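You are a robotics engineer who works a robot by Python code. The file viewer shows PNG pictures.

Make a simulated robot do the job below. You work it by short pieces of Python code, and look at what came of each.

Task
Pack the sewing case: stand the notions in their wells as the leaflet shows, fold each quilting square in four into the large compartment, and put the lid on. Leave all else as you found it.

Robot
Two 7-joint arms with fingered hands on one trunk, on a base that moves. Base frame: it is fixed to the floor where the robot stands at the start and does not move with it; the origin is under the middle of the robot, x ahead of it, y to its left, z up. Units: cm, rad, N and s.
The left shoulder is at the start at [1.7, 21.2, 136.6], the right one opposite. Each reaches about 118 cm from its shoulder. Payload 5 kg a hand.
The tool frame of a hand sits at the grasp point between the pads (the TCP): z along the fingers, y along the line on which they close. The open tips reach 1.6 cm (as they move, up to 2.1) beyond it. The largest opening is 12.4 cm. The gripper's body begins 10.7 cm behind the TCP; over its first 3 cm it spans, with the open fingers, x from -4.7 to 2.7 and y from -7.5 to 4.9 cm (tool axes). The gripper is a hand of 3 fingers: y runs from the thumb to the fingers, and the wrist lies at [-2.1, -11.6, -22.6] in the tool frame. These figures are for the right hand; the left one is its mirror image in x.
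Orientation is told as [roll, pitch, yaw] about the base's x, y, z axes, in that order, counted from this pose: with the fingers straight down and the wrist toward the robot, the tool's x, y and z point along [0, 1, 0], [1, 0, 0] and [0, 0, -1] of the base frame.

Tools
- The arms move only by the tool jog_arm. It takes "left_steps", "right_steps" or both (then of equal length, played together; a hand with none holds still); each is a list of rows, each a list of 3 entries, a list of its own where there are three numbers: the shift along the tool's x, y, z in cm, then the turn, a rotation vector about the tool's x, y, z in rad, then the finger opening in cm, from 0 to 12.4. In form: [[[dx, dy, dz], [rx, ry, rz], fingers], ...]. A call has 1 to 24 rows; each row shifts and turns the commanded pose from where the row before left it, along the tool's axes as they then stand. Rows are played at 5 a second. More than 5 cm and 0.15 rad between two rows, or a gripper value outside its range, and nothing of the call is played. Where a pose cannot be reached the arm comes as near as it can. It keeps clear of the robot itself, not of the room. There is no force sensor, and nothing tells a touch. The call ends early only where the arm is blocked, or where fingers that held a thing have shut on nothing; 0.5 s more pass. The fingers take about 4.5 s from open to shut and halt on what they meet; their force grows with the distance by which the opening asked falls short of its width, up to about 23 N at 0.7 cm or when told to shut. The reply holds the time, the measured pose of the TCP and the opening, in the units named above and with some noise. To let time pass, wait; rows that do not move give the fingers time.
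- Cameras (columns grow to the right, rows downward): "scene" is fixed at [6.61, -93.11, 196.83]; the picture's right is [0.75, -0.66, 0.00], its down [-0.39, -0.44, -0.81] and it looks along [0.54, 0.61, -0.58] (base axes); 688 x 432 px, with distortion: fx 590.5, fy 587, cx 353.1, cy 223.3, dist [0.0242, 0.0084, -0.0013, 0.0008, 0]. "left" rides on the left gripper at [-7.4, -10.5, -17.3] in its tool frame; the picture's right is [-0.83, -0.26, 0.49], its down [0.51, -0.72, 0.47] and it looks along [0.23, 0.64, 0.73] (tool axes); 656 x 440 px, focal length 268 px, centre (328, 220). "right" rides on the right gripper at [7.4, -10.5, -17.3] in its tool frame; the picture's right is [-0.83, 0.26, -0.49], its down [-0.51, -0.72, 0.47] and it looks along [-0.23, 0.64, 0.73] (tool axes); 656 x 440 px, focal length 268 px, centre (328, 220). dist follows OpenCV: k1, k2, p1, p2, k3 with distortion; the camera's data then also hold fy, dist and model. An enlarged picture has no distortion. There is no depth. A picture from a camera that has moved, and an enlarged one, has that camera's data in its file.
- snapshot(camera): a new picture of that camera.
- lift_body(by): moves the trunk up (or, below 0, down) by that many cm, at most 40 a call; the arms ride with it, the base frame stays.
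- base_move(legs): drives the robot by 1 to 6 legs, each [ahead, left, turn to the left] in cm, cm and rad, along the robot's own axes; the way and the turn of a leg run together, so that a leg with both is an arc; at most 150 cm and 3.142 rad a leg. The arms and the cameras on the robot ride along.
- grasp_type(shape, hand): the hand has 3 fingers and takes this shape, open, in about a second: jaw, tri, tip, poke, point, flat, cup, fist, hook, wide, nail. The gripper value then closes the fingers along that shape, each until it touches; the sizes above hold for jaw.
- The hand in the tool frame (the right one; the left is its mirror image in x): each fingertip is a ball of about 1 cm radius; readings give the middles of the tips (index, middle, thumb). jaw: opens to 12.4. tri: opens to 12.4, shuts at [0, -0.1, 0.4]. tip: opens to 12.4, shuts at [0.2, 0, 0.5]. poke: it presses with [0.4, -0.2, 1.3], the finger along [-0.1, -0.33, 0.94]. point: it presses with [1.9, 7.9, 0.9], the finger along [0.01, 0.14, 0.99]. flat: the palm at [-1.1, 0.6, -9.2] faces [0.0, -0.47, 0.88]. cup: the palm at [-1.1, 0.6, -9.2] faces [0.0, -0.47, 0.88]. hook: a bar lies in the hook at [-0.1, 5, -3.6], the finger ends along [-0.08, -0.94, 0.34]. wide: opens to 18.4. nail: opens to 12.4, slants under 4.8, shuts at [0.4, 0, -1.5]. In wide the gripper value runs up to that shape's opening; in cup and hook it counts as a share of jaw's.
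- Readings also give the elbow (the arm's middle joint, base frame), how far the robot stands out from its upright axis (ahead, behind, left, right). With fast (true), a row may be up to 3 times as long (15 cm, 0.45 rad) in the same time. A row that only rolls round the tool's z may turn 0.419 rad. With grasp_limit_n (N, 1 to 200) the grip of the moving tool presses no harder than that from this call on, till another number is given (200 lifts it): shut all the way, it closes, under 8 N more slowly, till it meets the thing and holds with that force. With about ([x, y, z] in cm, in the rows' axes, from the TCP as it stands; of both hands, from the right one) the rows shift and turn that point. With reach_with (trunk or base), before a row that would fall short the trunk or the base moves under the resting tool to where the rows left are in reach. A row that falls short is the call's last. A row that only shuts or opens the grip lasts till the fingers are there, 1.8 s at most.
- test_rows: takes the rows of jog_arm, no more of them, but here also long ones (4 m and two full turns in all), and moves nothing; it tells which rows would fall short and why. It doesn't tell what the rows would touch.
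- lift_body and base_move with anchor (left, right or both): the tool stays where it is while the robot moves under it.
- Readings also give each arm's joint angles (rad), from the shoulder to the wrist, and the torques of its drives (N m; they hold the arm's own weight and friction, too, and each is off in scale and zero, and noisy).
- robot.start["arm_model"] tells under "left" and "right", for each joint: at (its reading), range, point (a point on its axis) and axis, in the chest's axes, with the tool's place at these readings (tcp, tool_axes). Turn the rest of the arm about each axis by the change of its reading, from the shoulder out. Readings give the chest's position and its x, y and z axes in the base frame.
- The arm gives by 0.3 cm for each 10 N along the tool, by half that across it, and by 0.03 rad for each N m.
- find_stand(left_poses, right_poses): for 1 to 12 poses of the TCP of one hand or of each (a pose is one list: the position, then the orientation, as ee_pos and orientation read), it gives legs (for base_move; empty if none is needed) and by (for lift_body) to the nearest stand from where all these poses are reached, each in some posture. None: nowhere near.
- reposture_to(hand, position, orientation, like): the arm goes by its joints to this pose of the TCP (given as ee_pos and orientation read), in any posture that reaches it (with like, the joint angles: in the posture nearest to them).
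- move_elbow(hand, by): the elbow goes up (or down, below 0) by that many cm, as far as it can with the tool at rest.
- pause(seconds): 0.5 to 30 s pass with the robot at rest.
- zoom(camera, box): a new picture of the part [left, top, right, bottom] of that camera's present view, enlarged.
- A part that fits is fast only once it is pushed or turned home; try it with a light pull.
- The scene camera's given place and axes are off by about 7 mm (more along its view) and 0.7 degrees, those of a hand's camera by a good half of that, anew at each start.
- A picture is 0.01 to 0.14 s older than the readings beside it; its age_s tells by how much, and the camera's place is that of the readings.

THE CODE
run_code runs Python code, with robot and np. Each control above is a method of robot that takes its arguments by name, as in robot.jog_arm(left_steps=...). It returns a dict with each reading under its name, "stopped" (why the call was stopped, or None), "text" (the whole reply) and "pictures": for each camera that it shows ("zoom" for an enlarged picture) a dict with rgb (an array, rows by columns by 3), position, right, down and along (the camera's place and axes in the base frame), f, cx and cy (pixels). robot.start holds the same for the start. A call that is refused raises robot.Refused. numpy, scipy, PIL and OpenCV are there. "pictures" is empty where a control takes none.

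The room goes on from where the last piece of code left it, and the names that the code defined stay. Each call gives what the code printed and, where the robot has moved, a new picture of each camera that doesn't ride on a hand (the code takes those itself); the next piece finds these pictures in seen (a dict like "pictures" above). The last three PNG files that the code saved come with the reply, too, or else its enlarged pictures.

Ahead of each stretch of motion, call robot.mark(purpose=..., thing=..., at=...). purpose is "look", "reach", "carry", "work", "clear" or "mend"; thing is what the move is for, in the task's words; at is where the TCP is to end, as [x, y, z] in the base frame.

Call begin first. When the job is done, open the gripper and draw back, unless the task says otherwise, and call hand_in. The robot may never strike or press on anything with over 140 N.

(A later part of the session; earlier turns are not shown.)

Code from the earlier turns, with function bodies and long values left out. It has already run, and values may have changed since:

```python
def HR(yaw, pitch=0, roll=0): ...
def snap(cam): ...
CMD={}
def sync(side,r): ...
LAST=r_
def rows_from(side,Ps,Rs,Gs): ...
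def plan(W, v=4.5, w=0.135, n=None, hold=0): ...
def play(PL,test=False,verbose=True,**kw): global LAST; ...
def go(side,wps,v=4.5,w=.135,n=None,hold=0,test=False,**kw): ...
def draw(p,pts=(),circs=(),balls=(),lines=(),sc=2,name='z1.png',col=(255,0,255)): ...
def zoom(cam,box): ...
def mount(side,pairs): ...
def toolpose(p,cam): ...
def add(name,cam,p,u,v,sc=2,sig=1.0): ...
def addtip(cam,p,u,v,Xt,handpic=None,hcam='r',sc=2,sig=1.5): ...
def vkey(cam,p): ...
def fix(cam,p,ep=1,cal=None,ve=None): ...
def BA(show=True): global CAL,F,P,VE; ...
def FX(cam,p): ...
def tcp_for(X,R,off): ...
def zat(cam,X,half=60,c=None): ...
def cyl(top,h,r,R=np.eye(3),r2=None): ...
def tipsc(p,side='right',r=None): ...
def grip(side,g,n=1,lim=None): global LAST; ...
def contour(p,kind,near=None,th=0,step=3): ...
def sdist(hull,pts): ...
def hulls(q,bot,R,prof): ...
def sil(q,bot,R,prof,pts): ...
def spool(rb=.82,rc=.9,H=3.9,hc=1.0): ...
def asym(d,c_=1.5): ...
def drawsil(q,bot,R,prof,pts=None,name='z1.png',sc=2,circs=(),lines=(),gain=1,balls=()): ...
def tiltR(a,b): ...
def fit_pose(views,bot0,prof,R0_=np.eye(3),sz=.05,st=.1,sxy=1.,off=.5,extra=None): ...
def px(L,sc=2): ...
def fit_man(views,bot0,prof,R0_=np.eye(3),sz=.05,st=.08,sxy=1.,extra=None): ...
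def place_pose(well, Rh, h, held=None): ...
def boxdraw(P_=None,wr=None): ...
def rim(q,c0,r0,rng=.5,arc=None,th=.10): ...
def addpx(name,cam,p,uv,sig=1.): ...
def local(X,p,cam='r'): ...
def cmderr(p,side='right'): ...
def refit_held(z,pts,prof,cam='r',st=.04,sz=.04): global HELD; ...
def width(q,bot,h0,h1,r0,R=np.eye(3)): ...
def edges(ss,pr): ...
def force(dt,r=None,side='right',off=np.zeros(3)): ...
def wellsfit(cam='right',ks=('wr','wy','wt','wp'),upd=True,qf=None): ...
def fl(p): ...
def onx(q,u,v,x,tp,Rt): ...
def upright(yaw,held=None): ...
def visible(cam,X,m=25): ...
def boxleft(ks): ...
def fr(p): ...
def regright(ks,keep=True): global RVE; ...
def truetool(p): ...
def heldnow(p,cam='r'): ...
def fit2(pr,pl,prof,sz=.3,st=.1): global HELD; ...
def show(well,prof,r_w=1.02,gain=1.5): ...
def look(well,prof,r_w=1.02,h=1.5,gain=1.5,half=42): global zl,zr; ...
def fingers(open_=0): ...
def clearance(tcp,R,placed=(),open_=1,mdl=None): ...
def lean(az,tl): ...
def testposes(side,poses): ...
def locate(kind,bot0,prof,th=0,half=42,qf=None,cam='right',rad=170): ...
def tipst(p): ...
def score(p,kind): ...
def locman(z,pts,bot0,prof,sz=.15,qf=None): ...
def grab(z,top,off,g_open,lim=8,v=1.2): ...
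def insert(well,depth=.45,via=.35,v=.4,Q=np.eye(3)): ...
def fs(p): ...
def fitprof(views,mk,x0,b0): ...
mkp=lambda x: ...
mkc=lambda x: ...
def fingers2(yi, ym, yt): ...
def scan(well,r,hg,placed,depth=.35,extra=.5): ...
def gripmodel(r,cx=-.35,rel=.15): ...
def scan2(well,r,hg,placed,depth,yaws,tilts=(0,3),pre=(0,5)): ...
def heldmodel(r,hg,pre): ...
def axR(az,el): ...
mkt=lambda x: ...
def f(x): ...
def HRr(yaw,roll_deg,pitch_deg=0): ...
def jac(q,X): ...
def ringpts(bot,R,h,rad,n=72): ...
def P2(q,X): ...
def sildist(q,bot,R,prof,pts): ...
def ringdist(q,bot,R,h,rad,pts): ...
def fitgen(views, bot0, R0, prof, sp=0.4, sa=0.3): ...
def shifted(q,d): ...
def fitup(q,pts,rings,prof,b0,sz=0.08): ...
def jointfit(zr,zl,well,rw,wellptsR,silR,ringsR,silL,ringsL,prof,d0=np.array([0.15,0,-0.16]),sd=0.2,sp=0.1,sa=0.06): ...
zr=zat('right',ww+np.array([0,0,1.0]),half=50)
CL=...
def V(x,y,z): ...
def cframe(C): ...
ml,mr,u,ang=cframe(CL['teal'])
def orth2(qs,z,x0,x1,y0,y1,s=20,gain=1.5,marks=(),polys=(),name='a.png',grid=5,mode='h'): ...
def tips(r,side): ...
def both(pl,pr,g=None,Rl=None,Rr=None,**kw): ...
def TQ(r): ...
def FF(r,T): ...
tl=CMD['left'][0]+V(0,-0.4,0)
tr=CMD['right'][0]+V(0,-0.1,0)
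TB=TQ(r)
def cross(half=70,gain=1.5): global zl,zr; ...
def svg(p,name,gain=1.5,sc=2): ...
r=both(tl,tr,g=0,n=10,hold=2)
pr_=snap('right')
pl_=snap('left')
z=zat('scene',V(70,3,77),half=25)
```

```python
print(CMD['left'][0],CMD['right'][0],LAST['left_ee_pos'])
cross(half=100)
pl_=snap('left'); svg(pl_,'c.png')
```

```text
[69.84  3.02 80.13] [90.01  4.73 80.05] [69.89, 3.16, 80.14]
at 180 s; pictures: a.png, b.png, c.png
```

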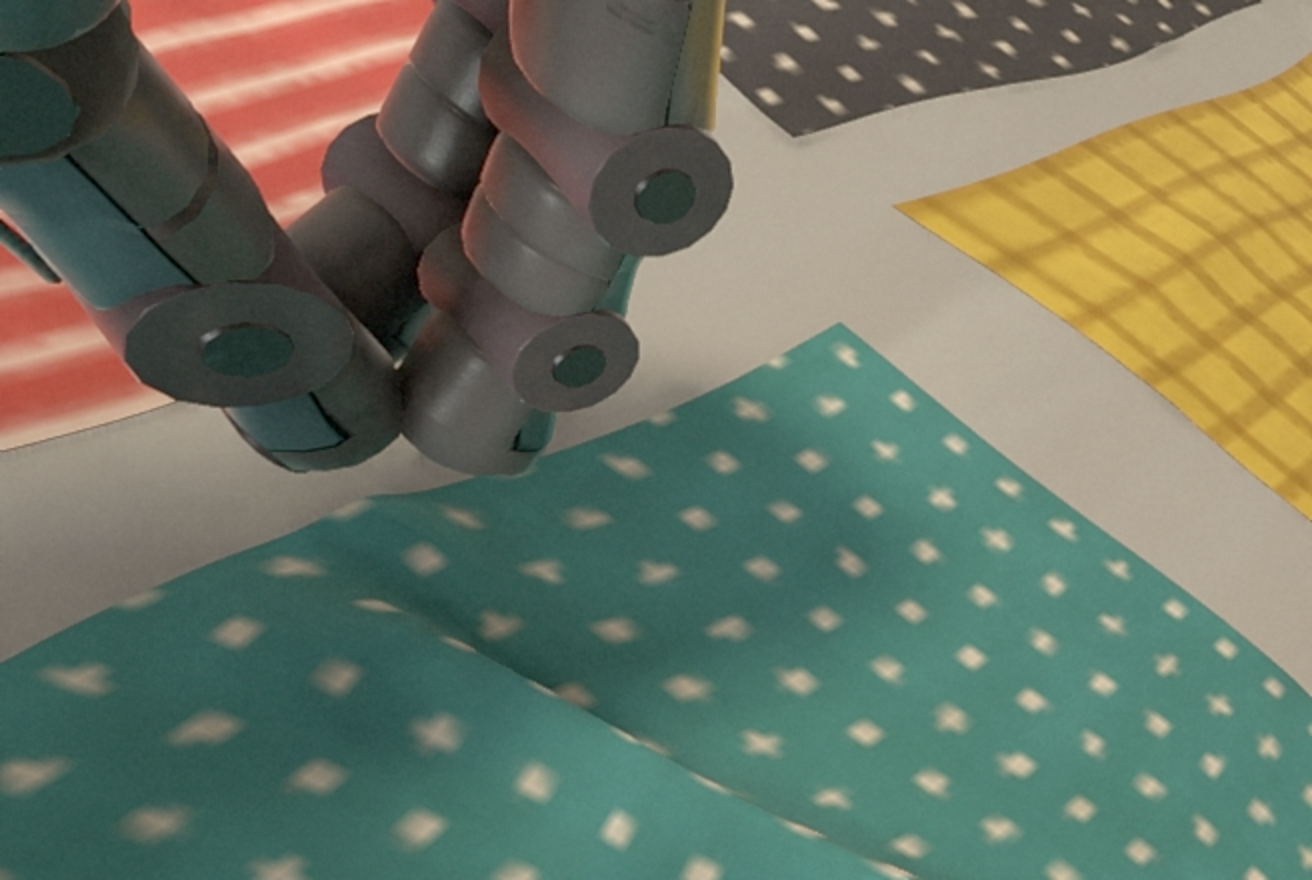

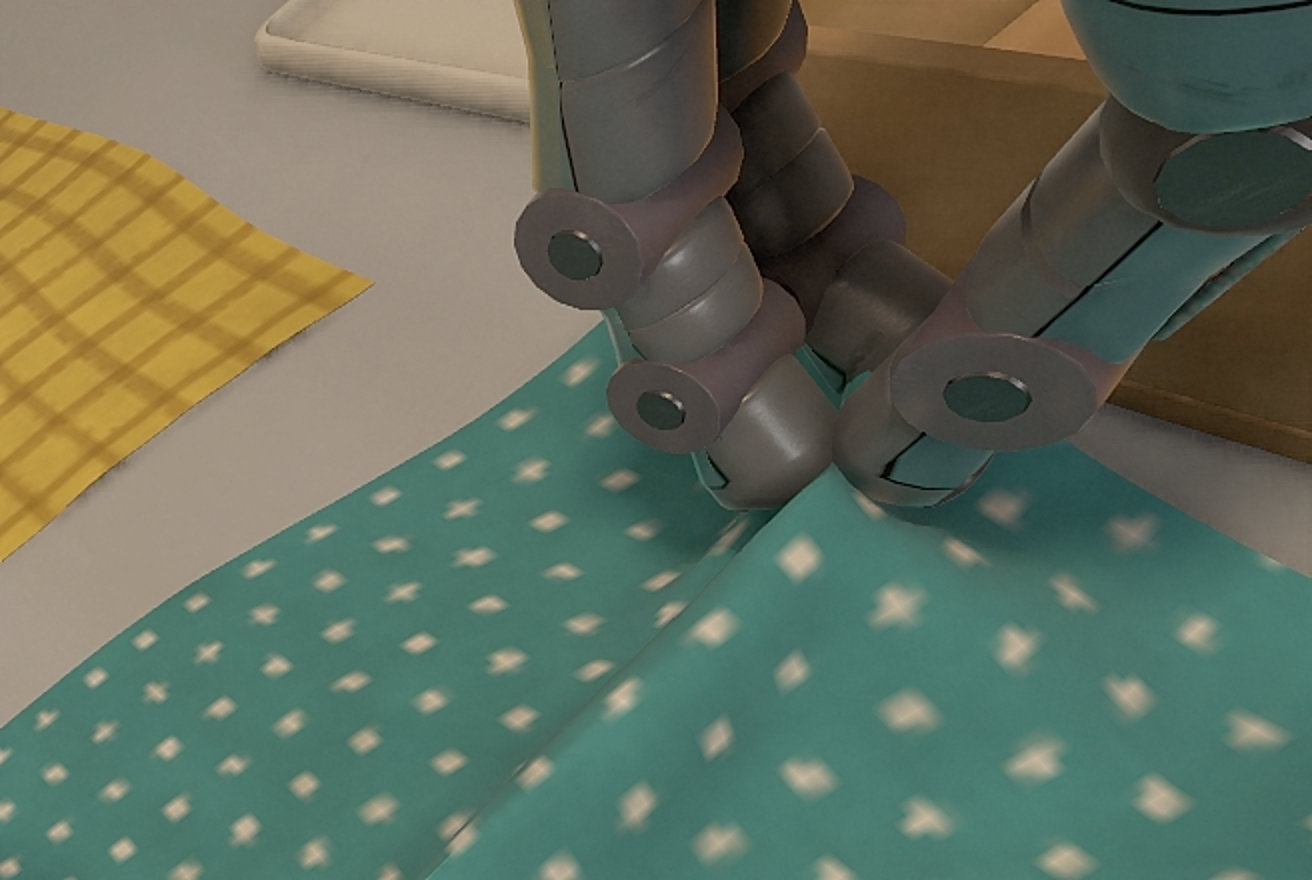

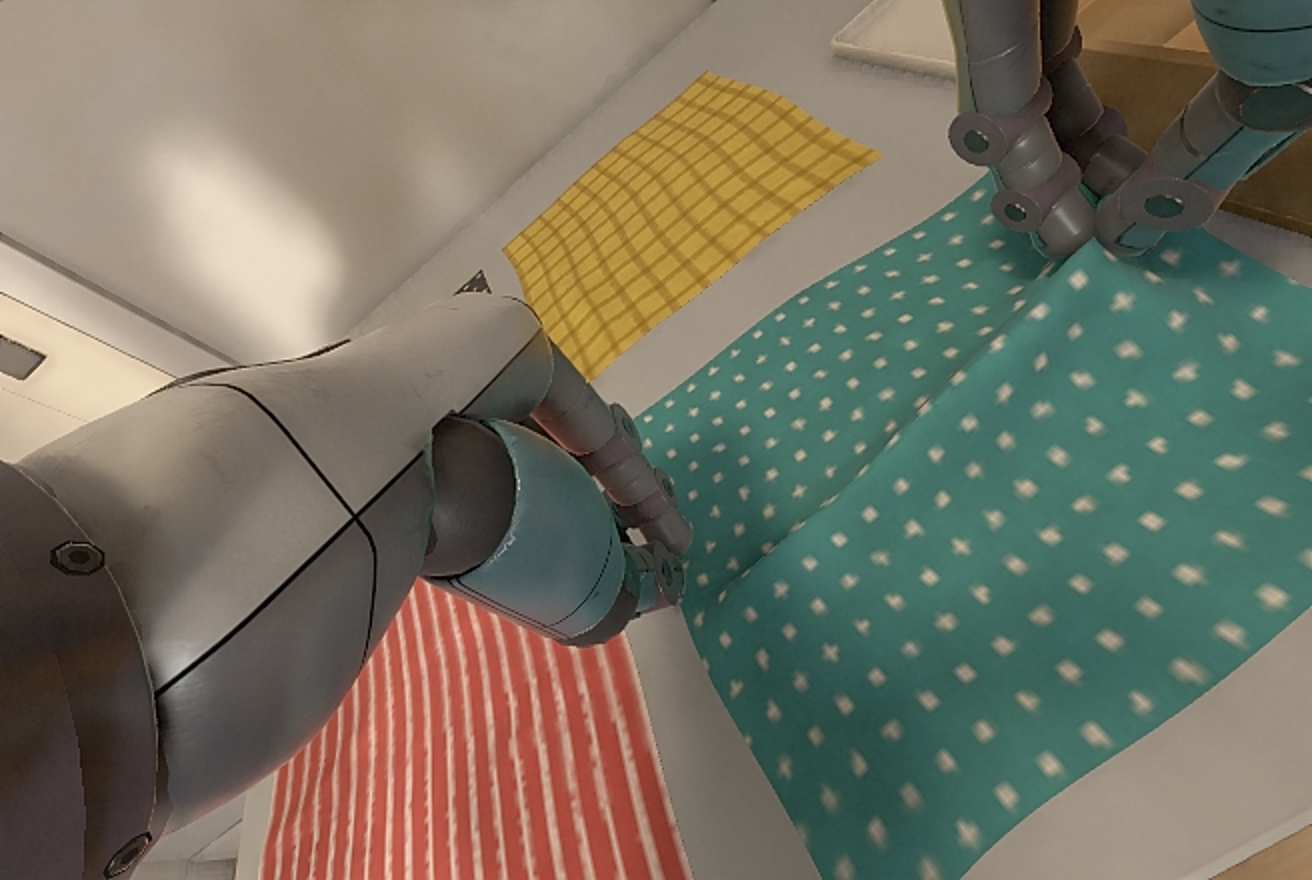

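```python
pr2=snap('right')
orth2([fix('l',pl_),fix('r',pr2)],75.9,63,97,-13,21,s=20,marks=tips(LAST,'left')+tips(LAST,'right'),polys=[CL['teal'],[ml[:2],mr[:2]]])
orth2([fix('r',pr_)],75.9,63,97,-13,21,s=24,marks=tips(LAST,'left')+tips(LAST,'right'),polys=[CL['teal'],[ml[:2],mr[:2]]],name='b.png')
z=zoom('left',[300,230,440,380]); svg(z,'c.png')
```

```text
at 180 s; pictures: a.png, b.png, c.png
```

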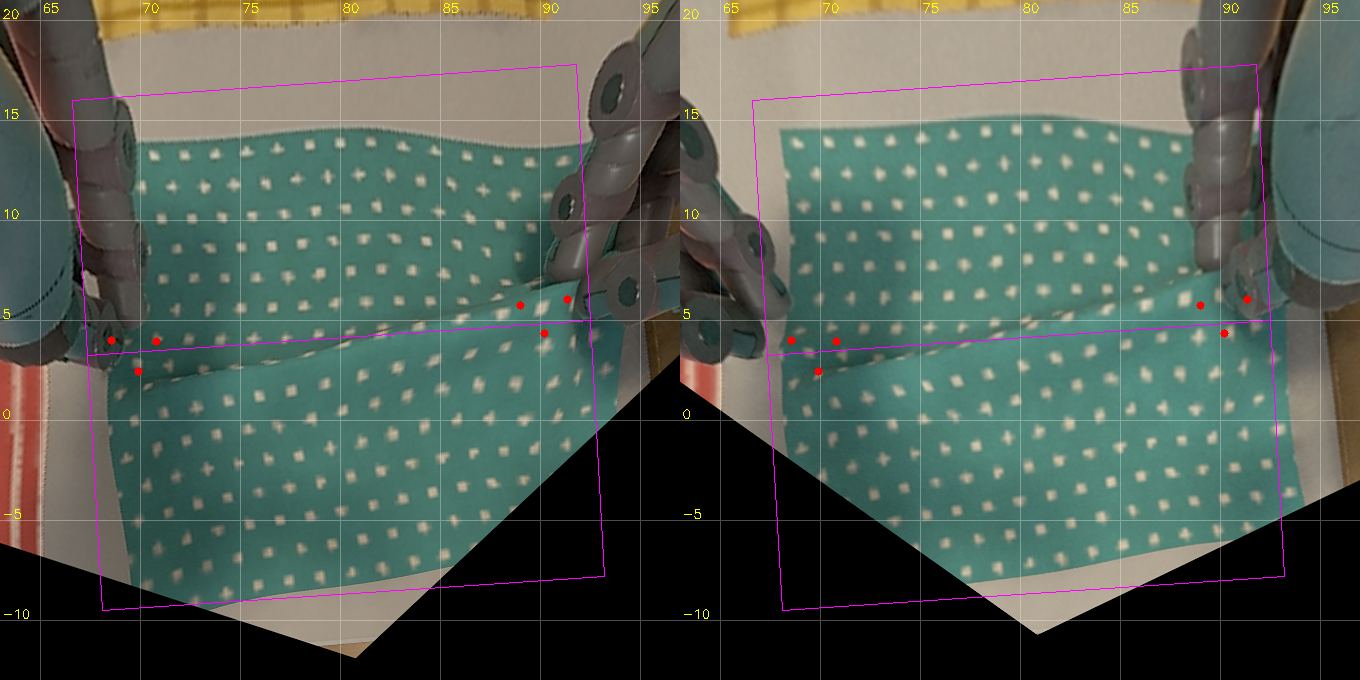

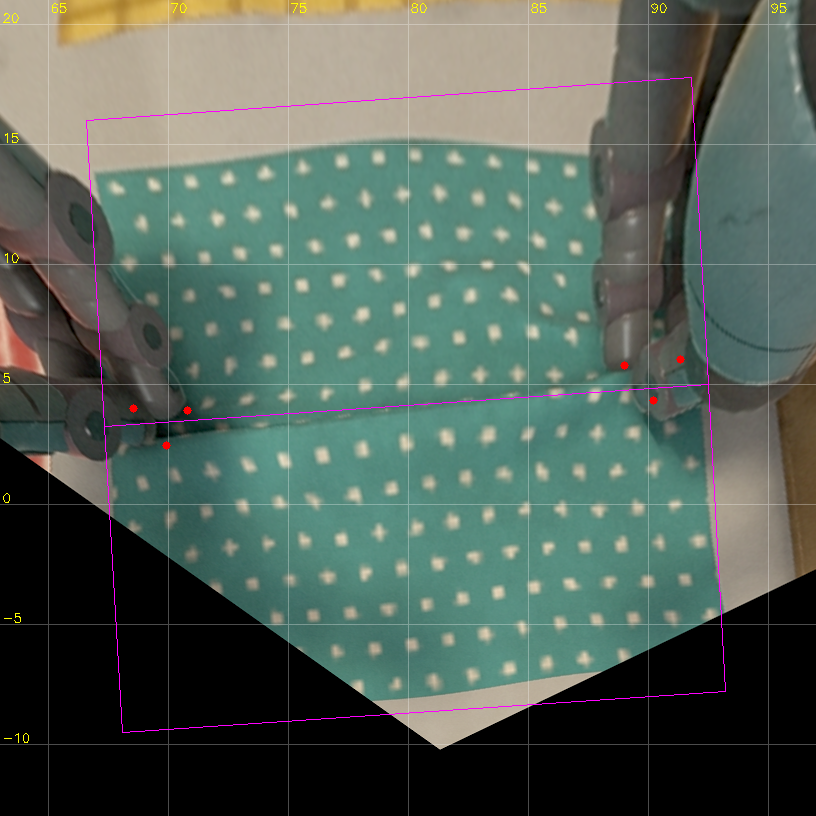

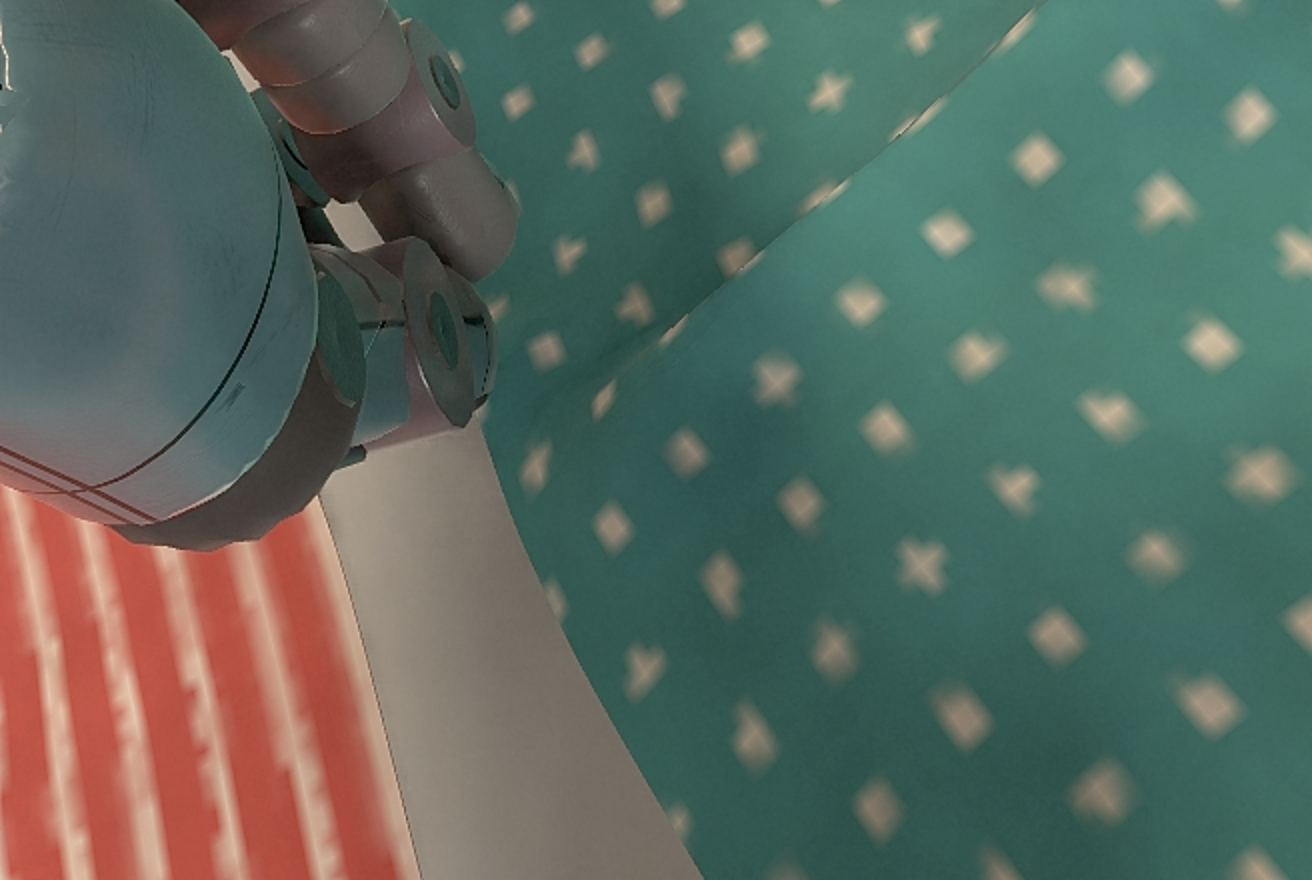

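```python
CMD['left'][0]=np.array(LAST['left_ee_pos'])
tl=V(71.4,1.65,77.08)
robot.mark(purpose='mend',thing='teal quilting square',at=tl.round(1).tolist())
RL=HR(np.radians(90))
r=go('left',[(tl+V(0,0,2.6),RL,5.5)],v=1,n=6)
r=go('left',[(tl+V(0,0,0.7),RL,5.5),(tl,RL,5.5)],v=[1.0,0.4])
print(FF(r,TB),r['left_fingertips'],r['right_ee_pos'],r['right_opening'])
cross(half=100)
```

```text
left t 181.7 pos [71.45, 1.61, 79.64] err [ 0.05 -0.04 -0.04] rot err [0.0, -0.003, 0.001] open 3.3 elbow [47.4, -46.39, 89.6] chest z 137.0
{"left joints allow a turn about the tool's z of": [4.887, -0.524]}
left t 183.2 pos [71.44, 1.69, 77.34] err [0.04 0.04 0.26] rot err [0.0, -0.004, 0.003] open 5.42 elbow [47.31, -47.0, 89.62] chest z 136.99
{"left joints allow a turn about the tool's z of": [4.887, -0.524]}
{'left': array([-1.6,  0.5,  5. ]), 'right': array([-0.7,  0.9, -1.8])} [[-0.85, 3.59, 0.55], [1.7, 3.7, 0.48], [-0.07, -3.91, 0.29]] [90.05, 4.79, 80.18] 0.57
at 184 s; pictures: scene, a.png, b.png
```

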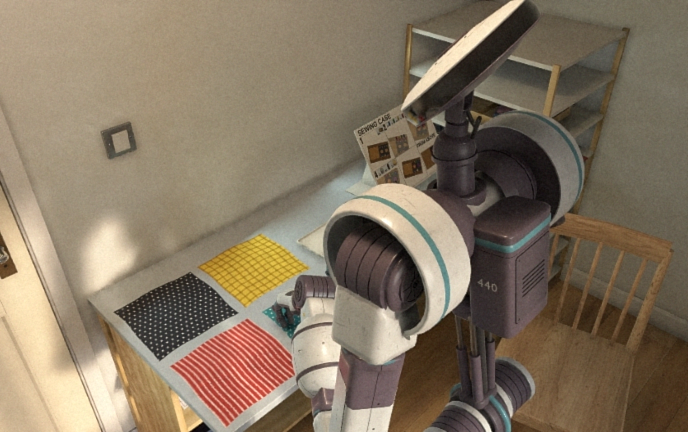

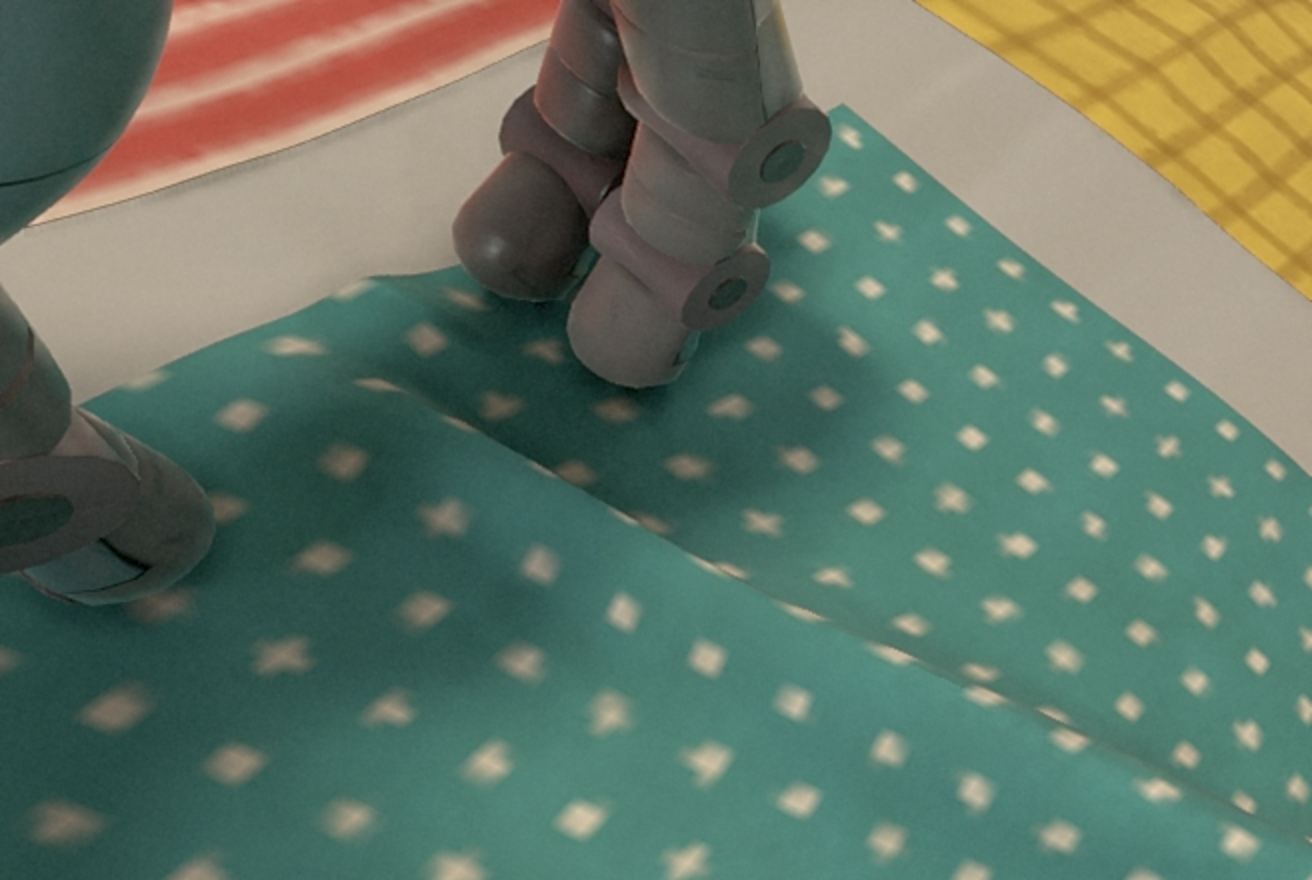

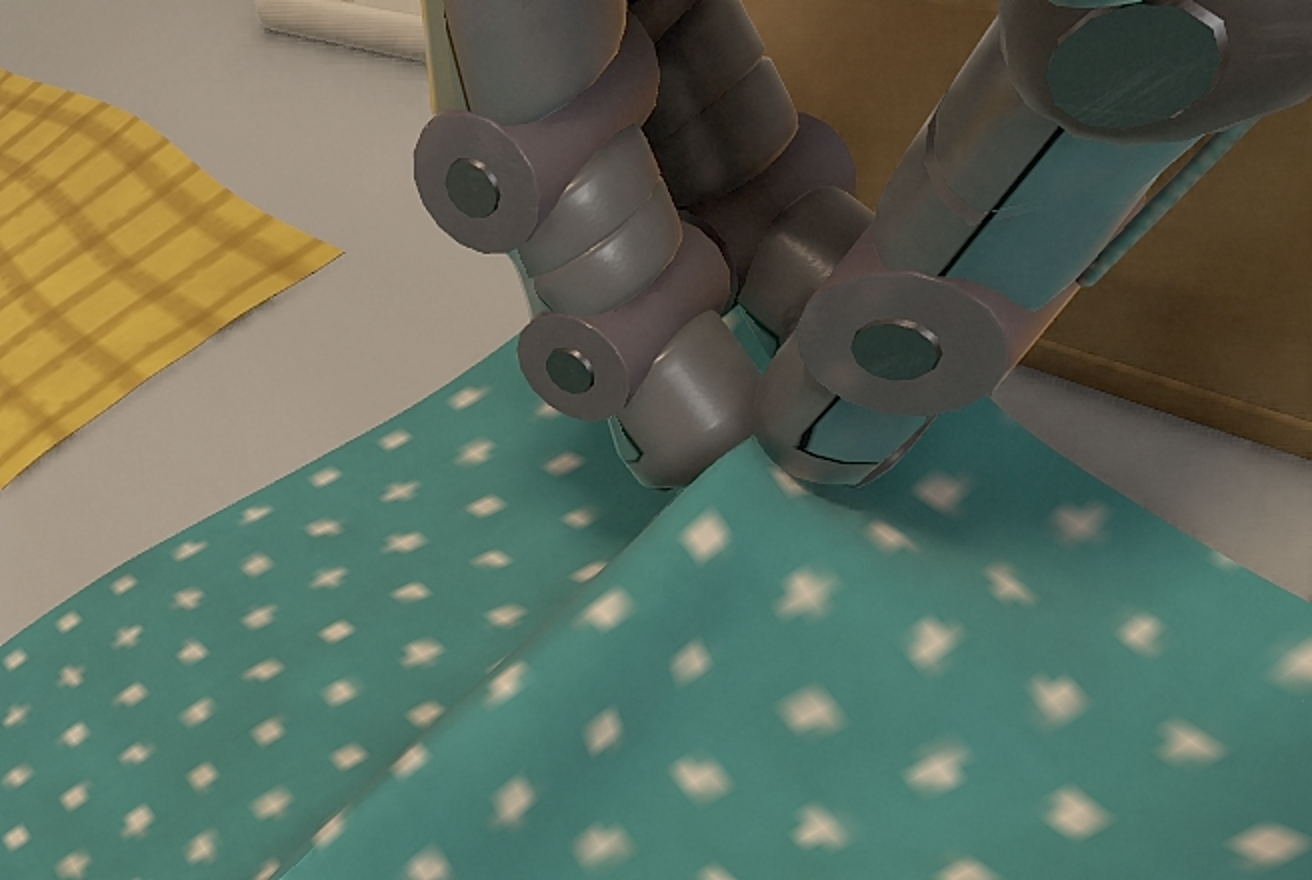

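```python
r=go('left',[(tl-V(0,0,0.05),RL,2.0)],n=9)
print(FF(r,TB),r['left_fingertips'])
cross(half=100); svg(zr,'a.png')
r=go('left',[(tl-V(0,0,0.05),RL,0)],n=5,hold=1,grasp_limit_n=12)
print(FF(r,TB),r['left_fingertips'],r['right_opening'],r['right_fingertips'])
zr=zat('right',np.array(LAST['left_ee_pos'])-V(0,0,1),half=100); svg(zr,'b.png')
```

```text
left t 185.7 pos [71.47, 1.71, 77.44] err [0.07 0.06 0.41] rot err [0.002, -0.004, 0.003] open 4.55 elbow [47.31, -47.0, 89.62] chest z 136.98
{"left joints allow a turn about the tool's z of": [4.887, -0.349], 'stopped in row 3 (left hand)': 'the held thing left the tool; the commanded pose is now the measured one'}
STOPPED stopped in row 3 (left hand): the held thing left the tool; the commanded pose is now the measured one
t: 185.7
left_ee_pos: [71.47, 1.71, 77.44]
left_orientation: [-0.004, -0.002, 1.574]
left_opening: 4.55
left_shape: jaw
left_fingertips: [[-0.9, 3.58, 0.56], [1.61, 3.12, 0.44], [0.03, -3.5, 0.41]]
left_joint angles: [0.08, 0.241, -0.557, 2.103, -0.171, -1.326, 0.539]
left_joint torques: [7.9, -0.59, 3.33, 12.36, -0.63, 0.56, -0.03]
left_elbow: [47.31, -47.0, 89.62]
right_ee_pos: [90.04, 4.83, 80.22]
right_orientation: [-0.002, 0.003, 1.778]
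right_opening: 0.57
right_shape: jaw
right_fingertips: [[0.84, 1.13, 0.39], [-1.52, 0.9, 0.22], [-0.04, -0.52, 0.13]]
right_joint angles: [0.408, 0.873, -0.881, 2.187, 0.182, -1.194, 0.99]
right_joint torques: [16.05, 17.32, 15.17, 16.84, -0.57, 0.68, 0.55]
right_elbow: [132.81, -28.12, 105.08]
left joints allow a turn about the tool's z of: [4.887, -0.349]
trunk travel left (down, up): [-54.9, 1.5]
robot x, y, heading: [77.89, -44.78, 1.665]
stands out: [55.0, 26.0, 39.0, 65.0]
chest position: [77.98, -44.64, 136.98]
chest axes: [[-0.0858, 0.9801, -0.1789], [-0.9962, -0.0872, 0.0], [-0.0156, 0.1782, 0.9839]]
stopped in row 3 (left hand): the held thing left the tool; the commanded pose is now the measured one
Traceback (most recent call last):
  File "code136", line 1, in <module>
    r=go('left',[(tl-V(0,0,0.05),RL,2.0)],n=9)
  File "code16", line 65, in go
    def go(side,wps,v=4.5,w=.135,n=None,hold=0,test=False,**kw): return play(plan({side:wps},v,w,n,hold),test=test,**kw)
                                                                        ~~~~^^^^^^^^^^^^^^^^^^^^^^^^^^^^^^^^^^^^^^^^^^^^
  File "code16", line 62, in play
    print('STOPPED',r['stopped']); print(r['text']); raise RuntimeError('motion fell short')
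                                                     ^^^^^^^^^^^^^^^^^^^^^^^^^^^^^^^^^^^^^^^
RuntimeError: motion fell short
at 186 s; pictures: scene
```

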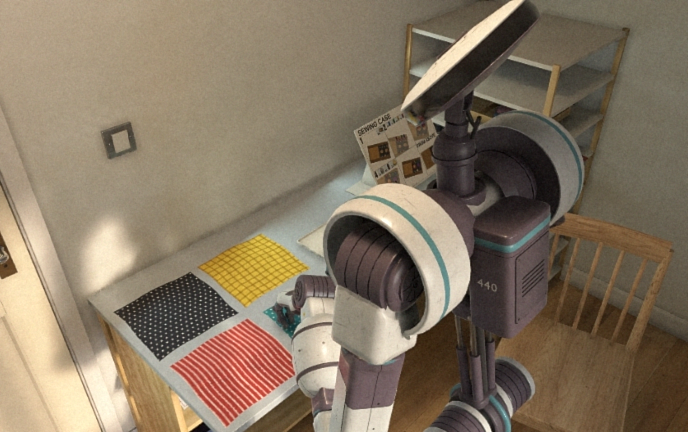

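```python
CMD['left'][0]=np.array(LAST['left_ee_pos']); print(CMD['left'][2])
zr=zat('right',np.array(LAST['left_ee_pos'])-V(0,0,1),half=90); svg(zr,'b.png')
z=zoom('left',[290,215,420,360]); svg(z,'a.png')
print(FF(LAST,TB))
```

```text
2.0
{'left': array([-0.3,  0.5,  1.5]), 'right': array([-1.8,  2.3, -4.2])}
at 186 s; pictures: b.png, a.png
```

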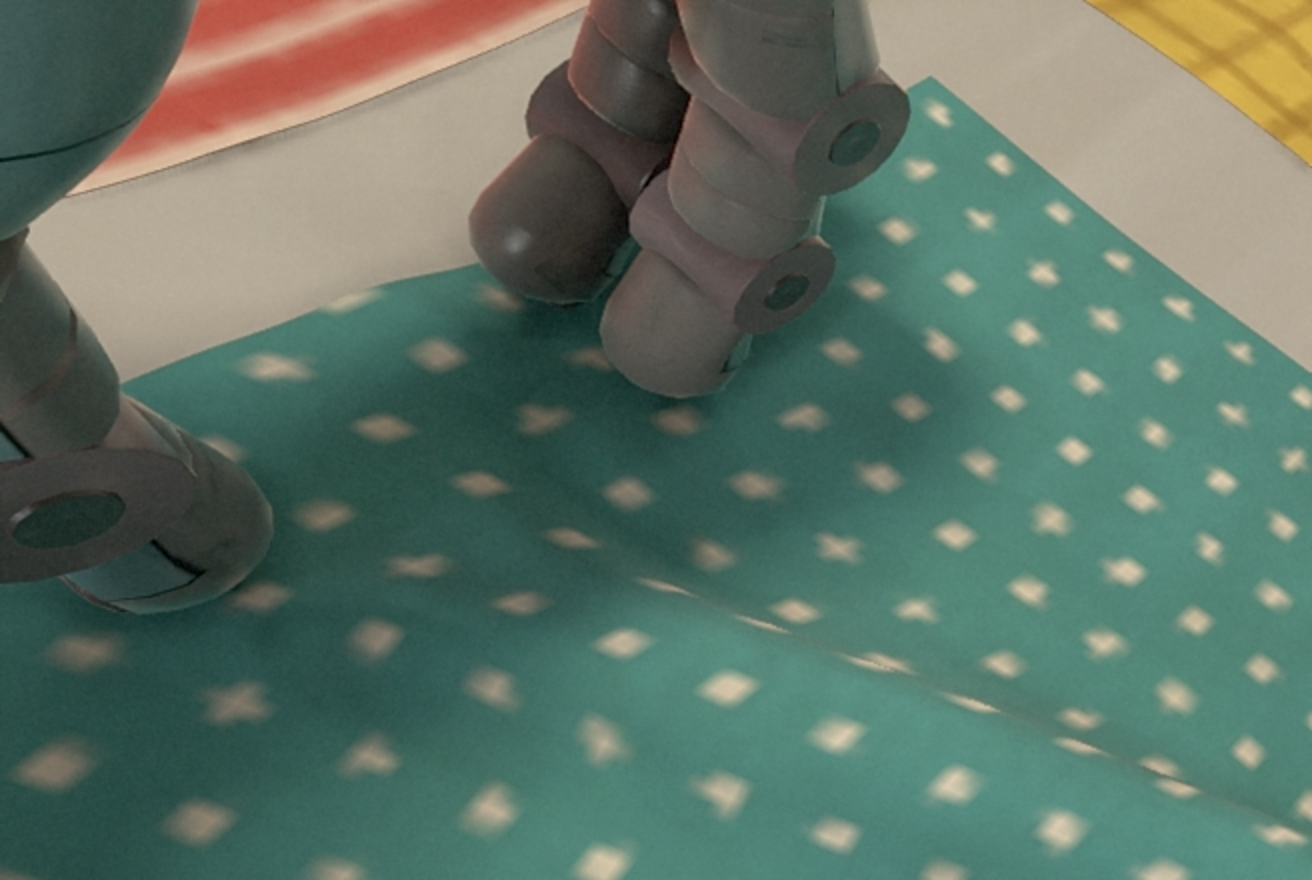

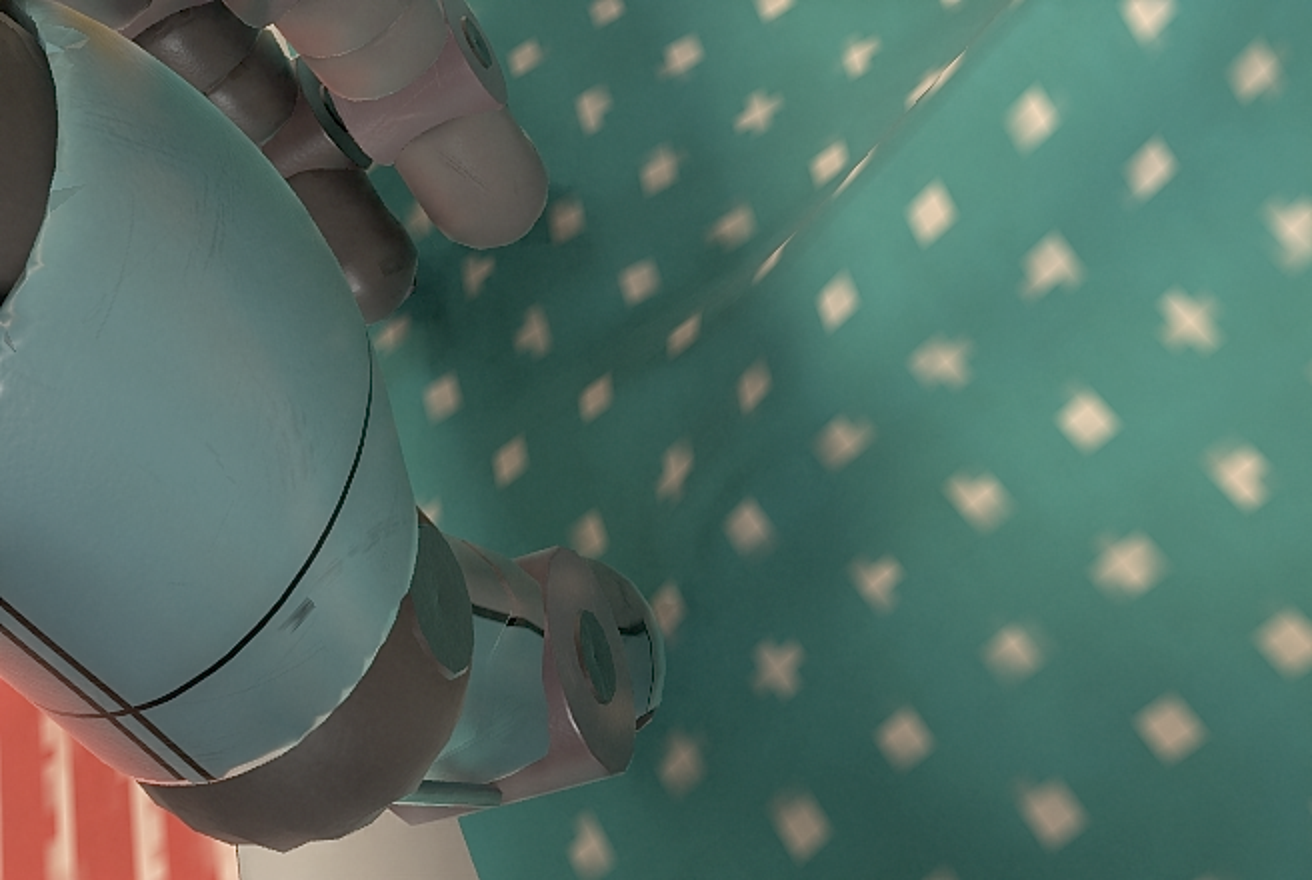

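```python
import io,contextlib
def splay(P_,**kw):
    buf=io.StringIO()
    try:
        with contextlib.redirect_stdout(buf): r=play(P_,**kw)
        print('\n'.join(l for l in buf.getvalue().split('\n') if l and not l.startswith('{'))); return r,True
    except RuntimeError:
        r=LAST; print('STOP:',r['stopped'],{s:(r[s+'_ee_pos'],r[s+'_opening']) for s in ('left','right')})
        for s in ('left','right'):
            if r['stopped'] and (s+' hand') in str(r['stopped']): 
                g=CMD[s][2]; sync(s,r); CMD[s][2]=g
        return r,False
CMD['left'][2]=4.3
r,ok=splay(plan({'left':[(tl+V(0,0,0.02),RL,4.3),(tl+V(0,0,0.02),RL,0)]},v=0.5,n=9,hold=1),grasp_limit_n=200)
print(FF(r,TB),r['left_fingertips'],r['left_opening'])
zr=zat('right',np.array(LAST['left_ee_pos'])-V(0,0,1),half=90); svg(zr,'b.png')
z=zoom('left',[290,215,420,360]); svg(z,'a.png')
```

```text
left t 190.7 pos [71.52, 1.62, 77.47] err [ 0.12 -0.03  0.37] rot err [-0.005, -0.009, 0.001] open 0.0 elbow [47.39, -46.89, 89.62] chest z 136.98
{'left': array([ 2.4, -1.6,  8.6]), 'right': array([-1.2,  0.1, -0.4])} [[-0.58, 0.43, 0.5], [1.51, 0.11, 0.38], [0.05, -1.2, 0.49]] 0.0
at 192 s; pictures: scene, b.png, a.png
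```

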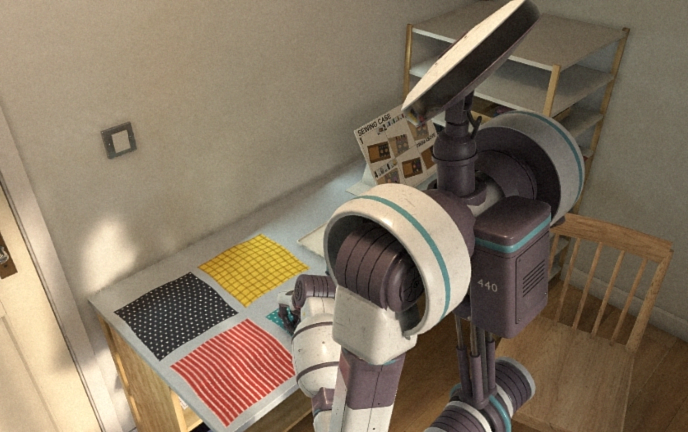

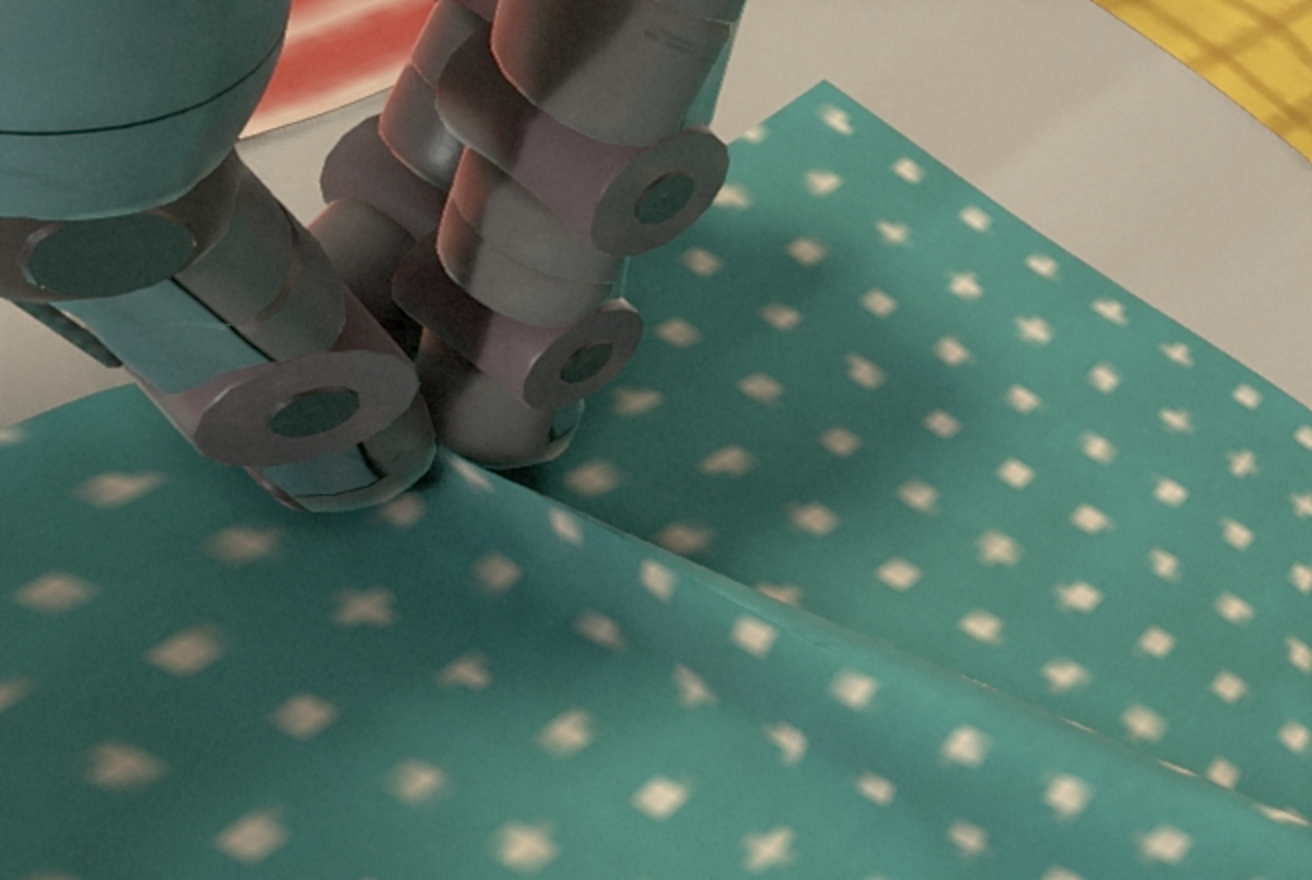

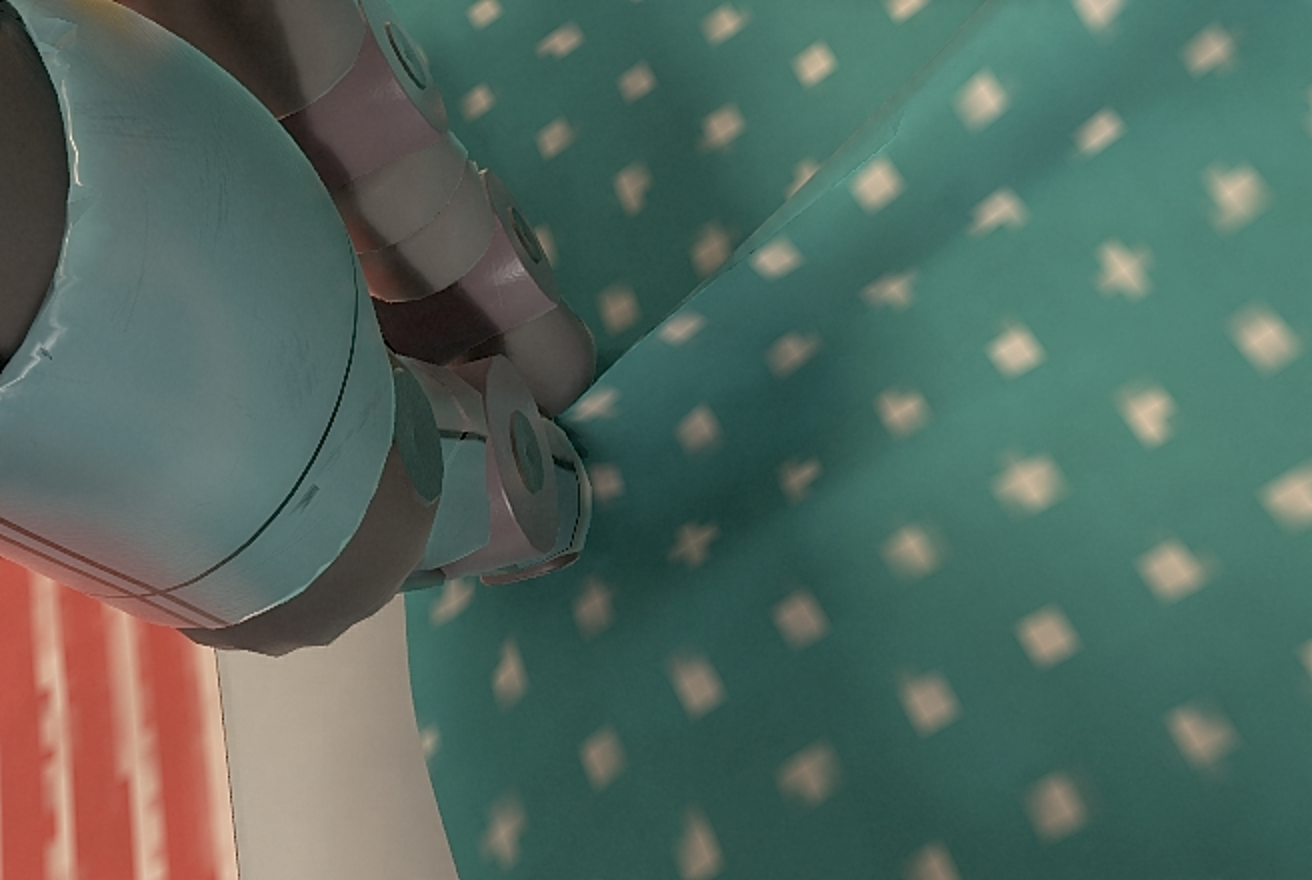

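```python
robot.mark(purpose='work',thing='teal quilting square',at=[round(tr[0],1),round(tr[1],1),90])
r,ok=splay(plan({'left':[(V(71.2,2.2,80.2),RL,0)]},v=0.8))
print(r['left_fingertips'],r['left_opening'])
pr_=snap('right'); pl_=snap('left')
svg(pr_,'a.png'); svg(pl_,'b.png')
```

```text
left t 193.1 pos [71.13, 2.2, 80.11] err [-0.07  0.   -0.09] rot err [0.002, -0.004, 0.003] open 0.0 elbow [47.5, -45.89, 89.5] chest z 136.98
[[-0.91, 0.11, 0.33], [1.49, 0.04, 0.41], [0.21, -0.82, 0.41]] 0.0
at 193 s; pictures: scene, a.png, b.png
```

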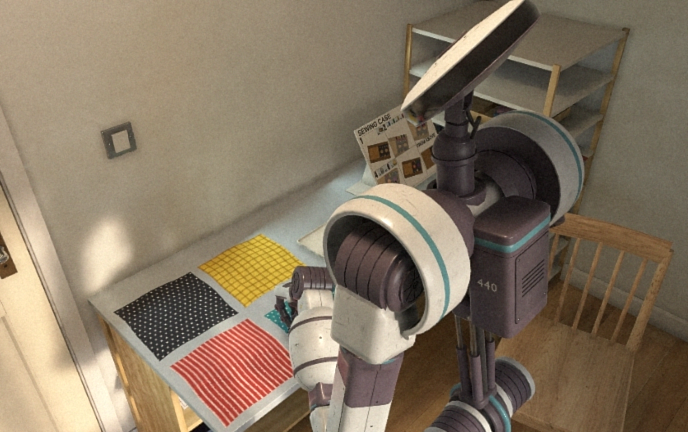

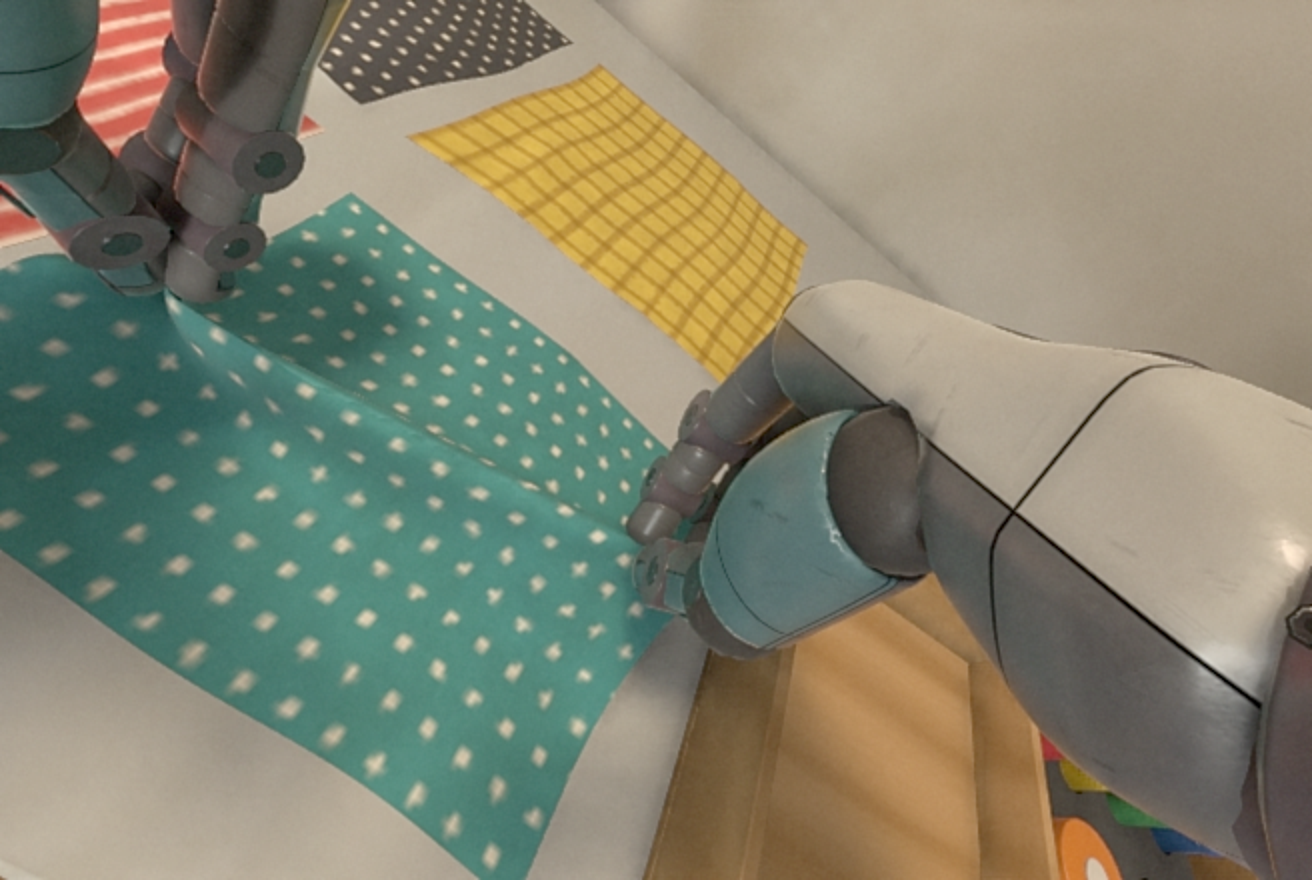

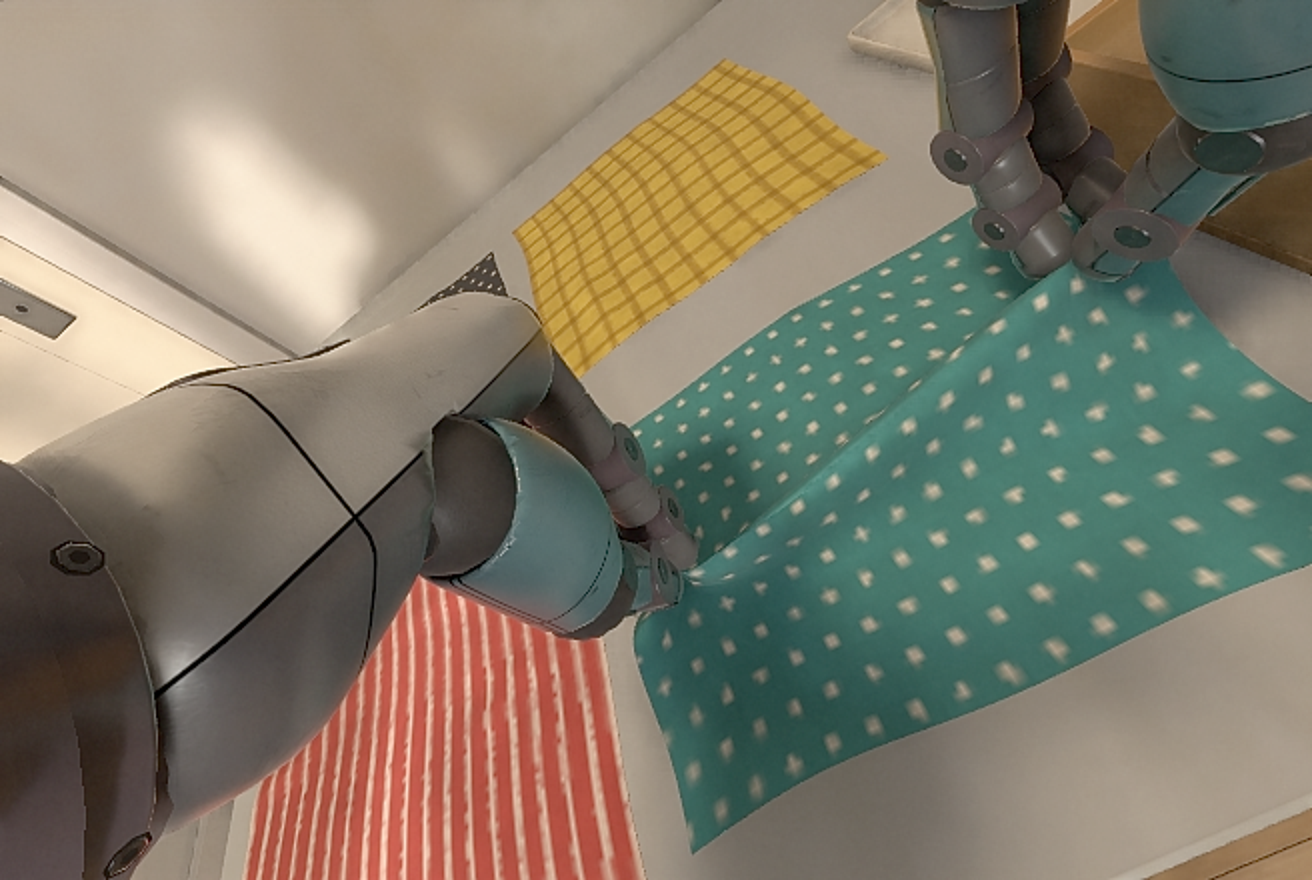

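```python
W={'left':[(V(68.8,8.5,90.0),HR(np.radians(86)),0)],'right':[(V(88.2,9.8,89.9),HR(np.radians(102)),0)]}
r,ok=splay(plan(W,v=1.5,hold=1))
print(r['left_fingertips'],r['right_fingertips'])
pr_=snap('right'); pl_=snap('left')
svg(pr_,'a.png'); svg(pl_,'b.png')
z=zat('scene',V(75,9,84),half=55); svg(z,'c.png',1.2)
```

```text
left t 198.2 pos [68.74, 8.43, 89.85] err [-0.06 -0.07 -0.15] rot err [0.007, -0.003, 0.004] open 0.0 elbow [46.51, -36.51, 90.5] chest z 137.03
right t 198.2 pos [88.14, 9.93, 90.05] err [-0.06  0.13  0.15] rot err [-0.003, -0.001, -0.0] open 0.55 elbow [130.9, -22.21, 106.2] chest z 137.03
[[-0.91, 0.11, 0.33], [1.49, 0.04, 0.41], [0.21, -0.82, 0.41]] [[0.84, 1.13, 0.39], [-1.52, 0.9, 0.22], [-0.04, -0.52, 0.13]]
at 199 s; pictures: scene, a.png, b.png, c.png
```

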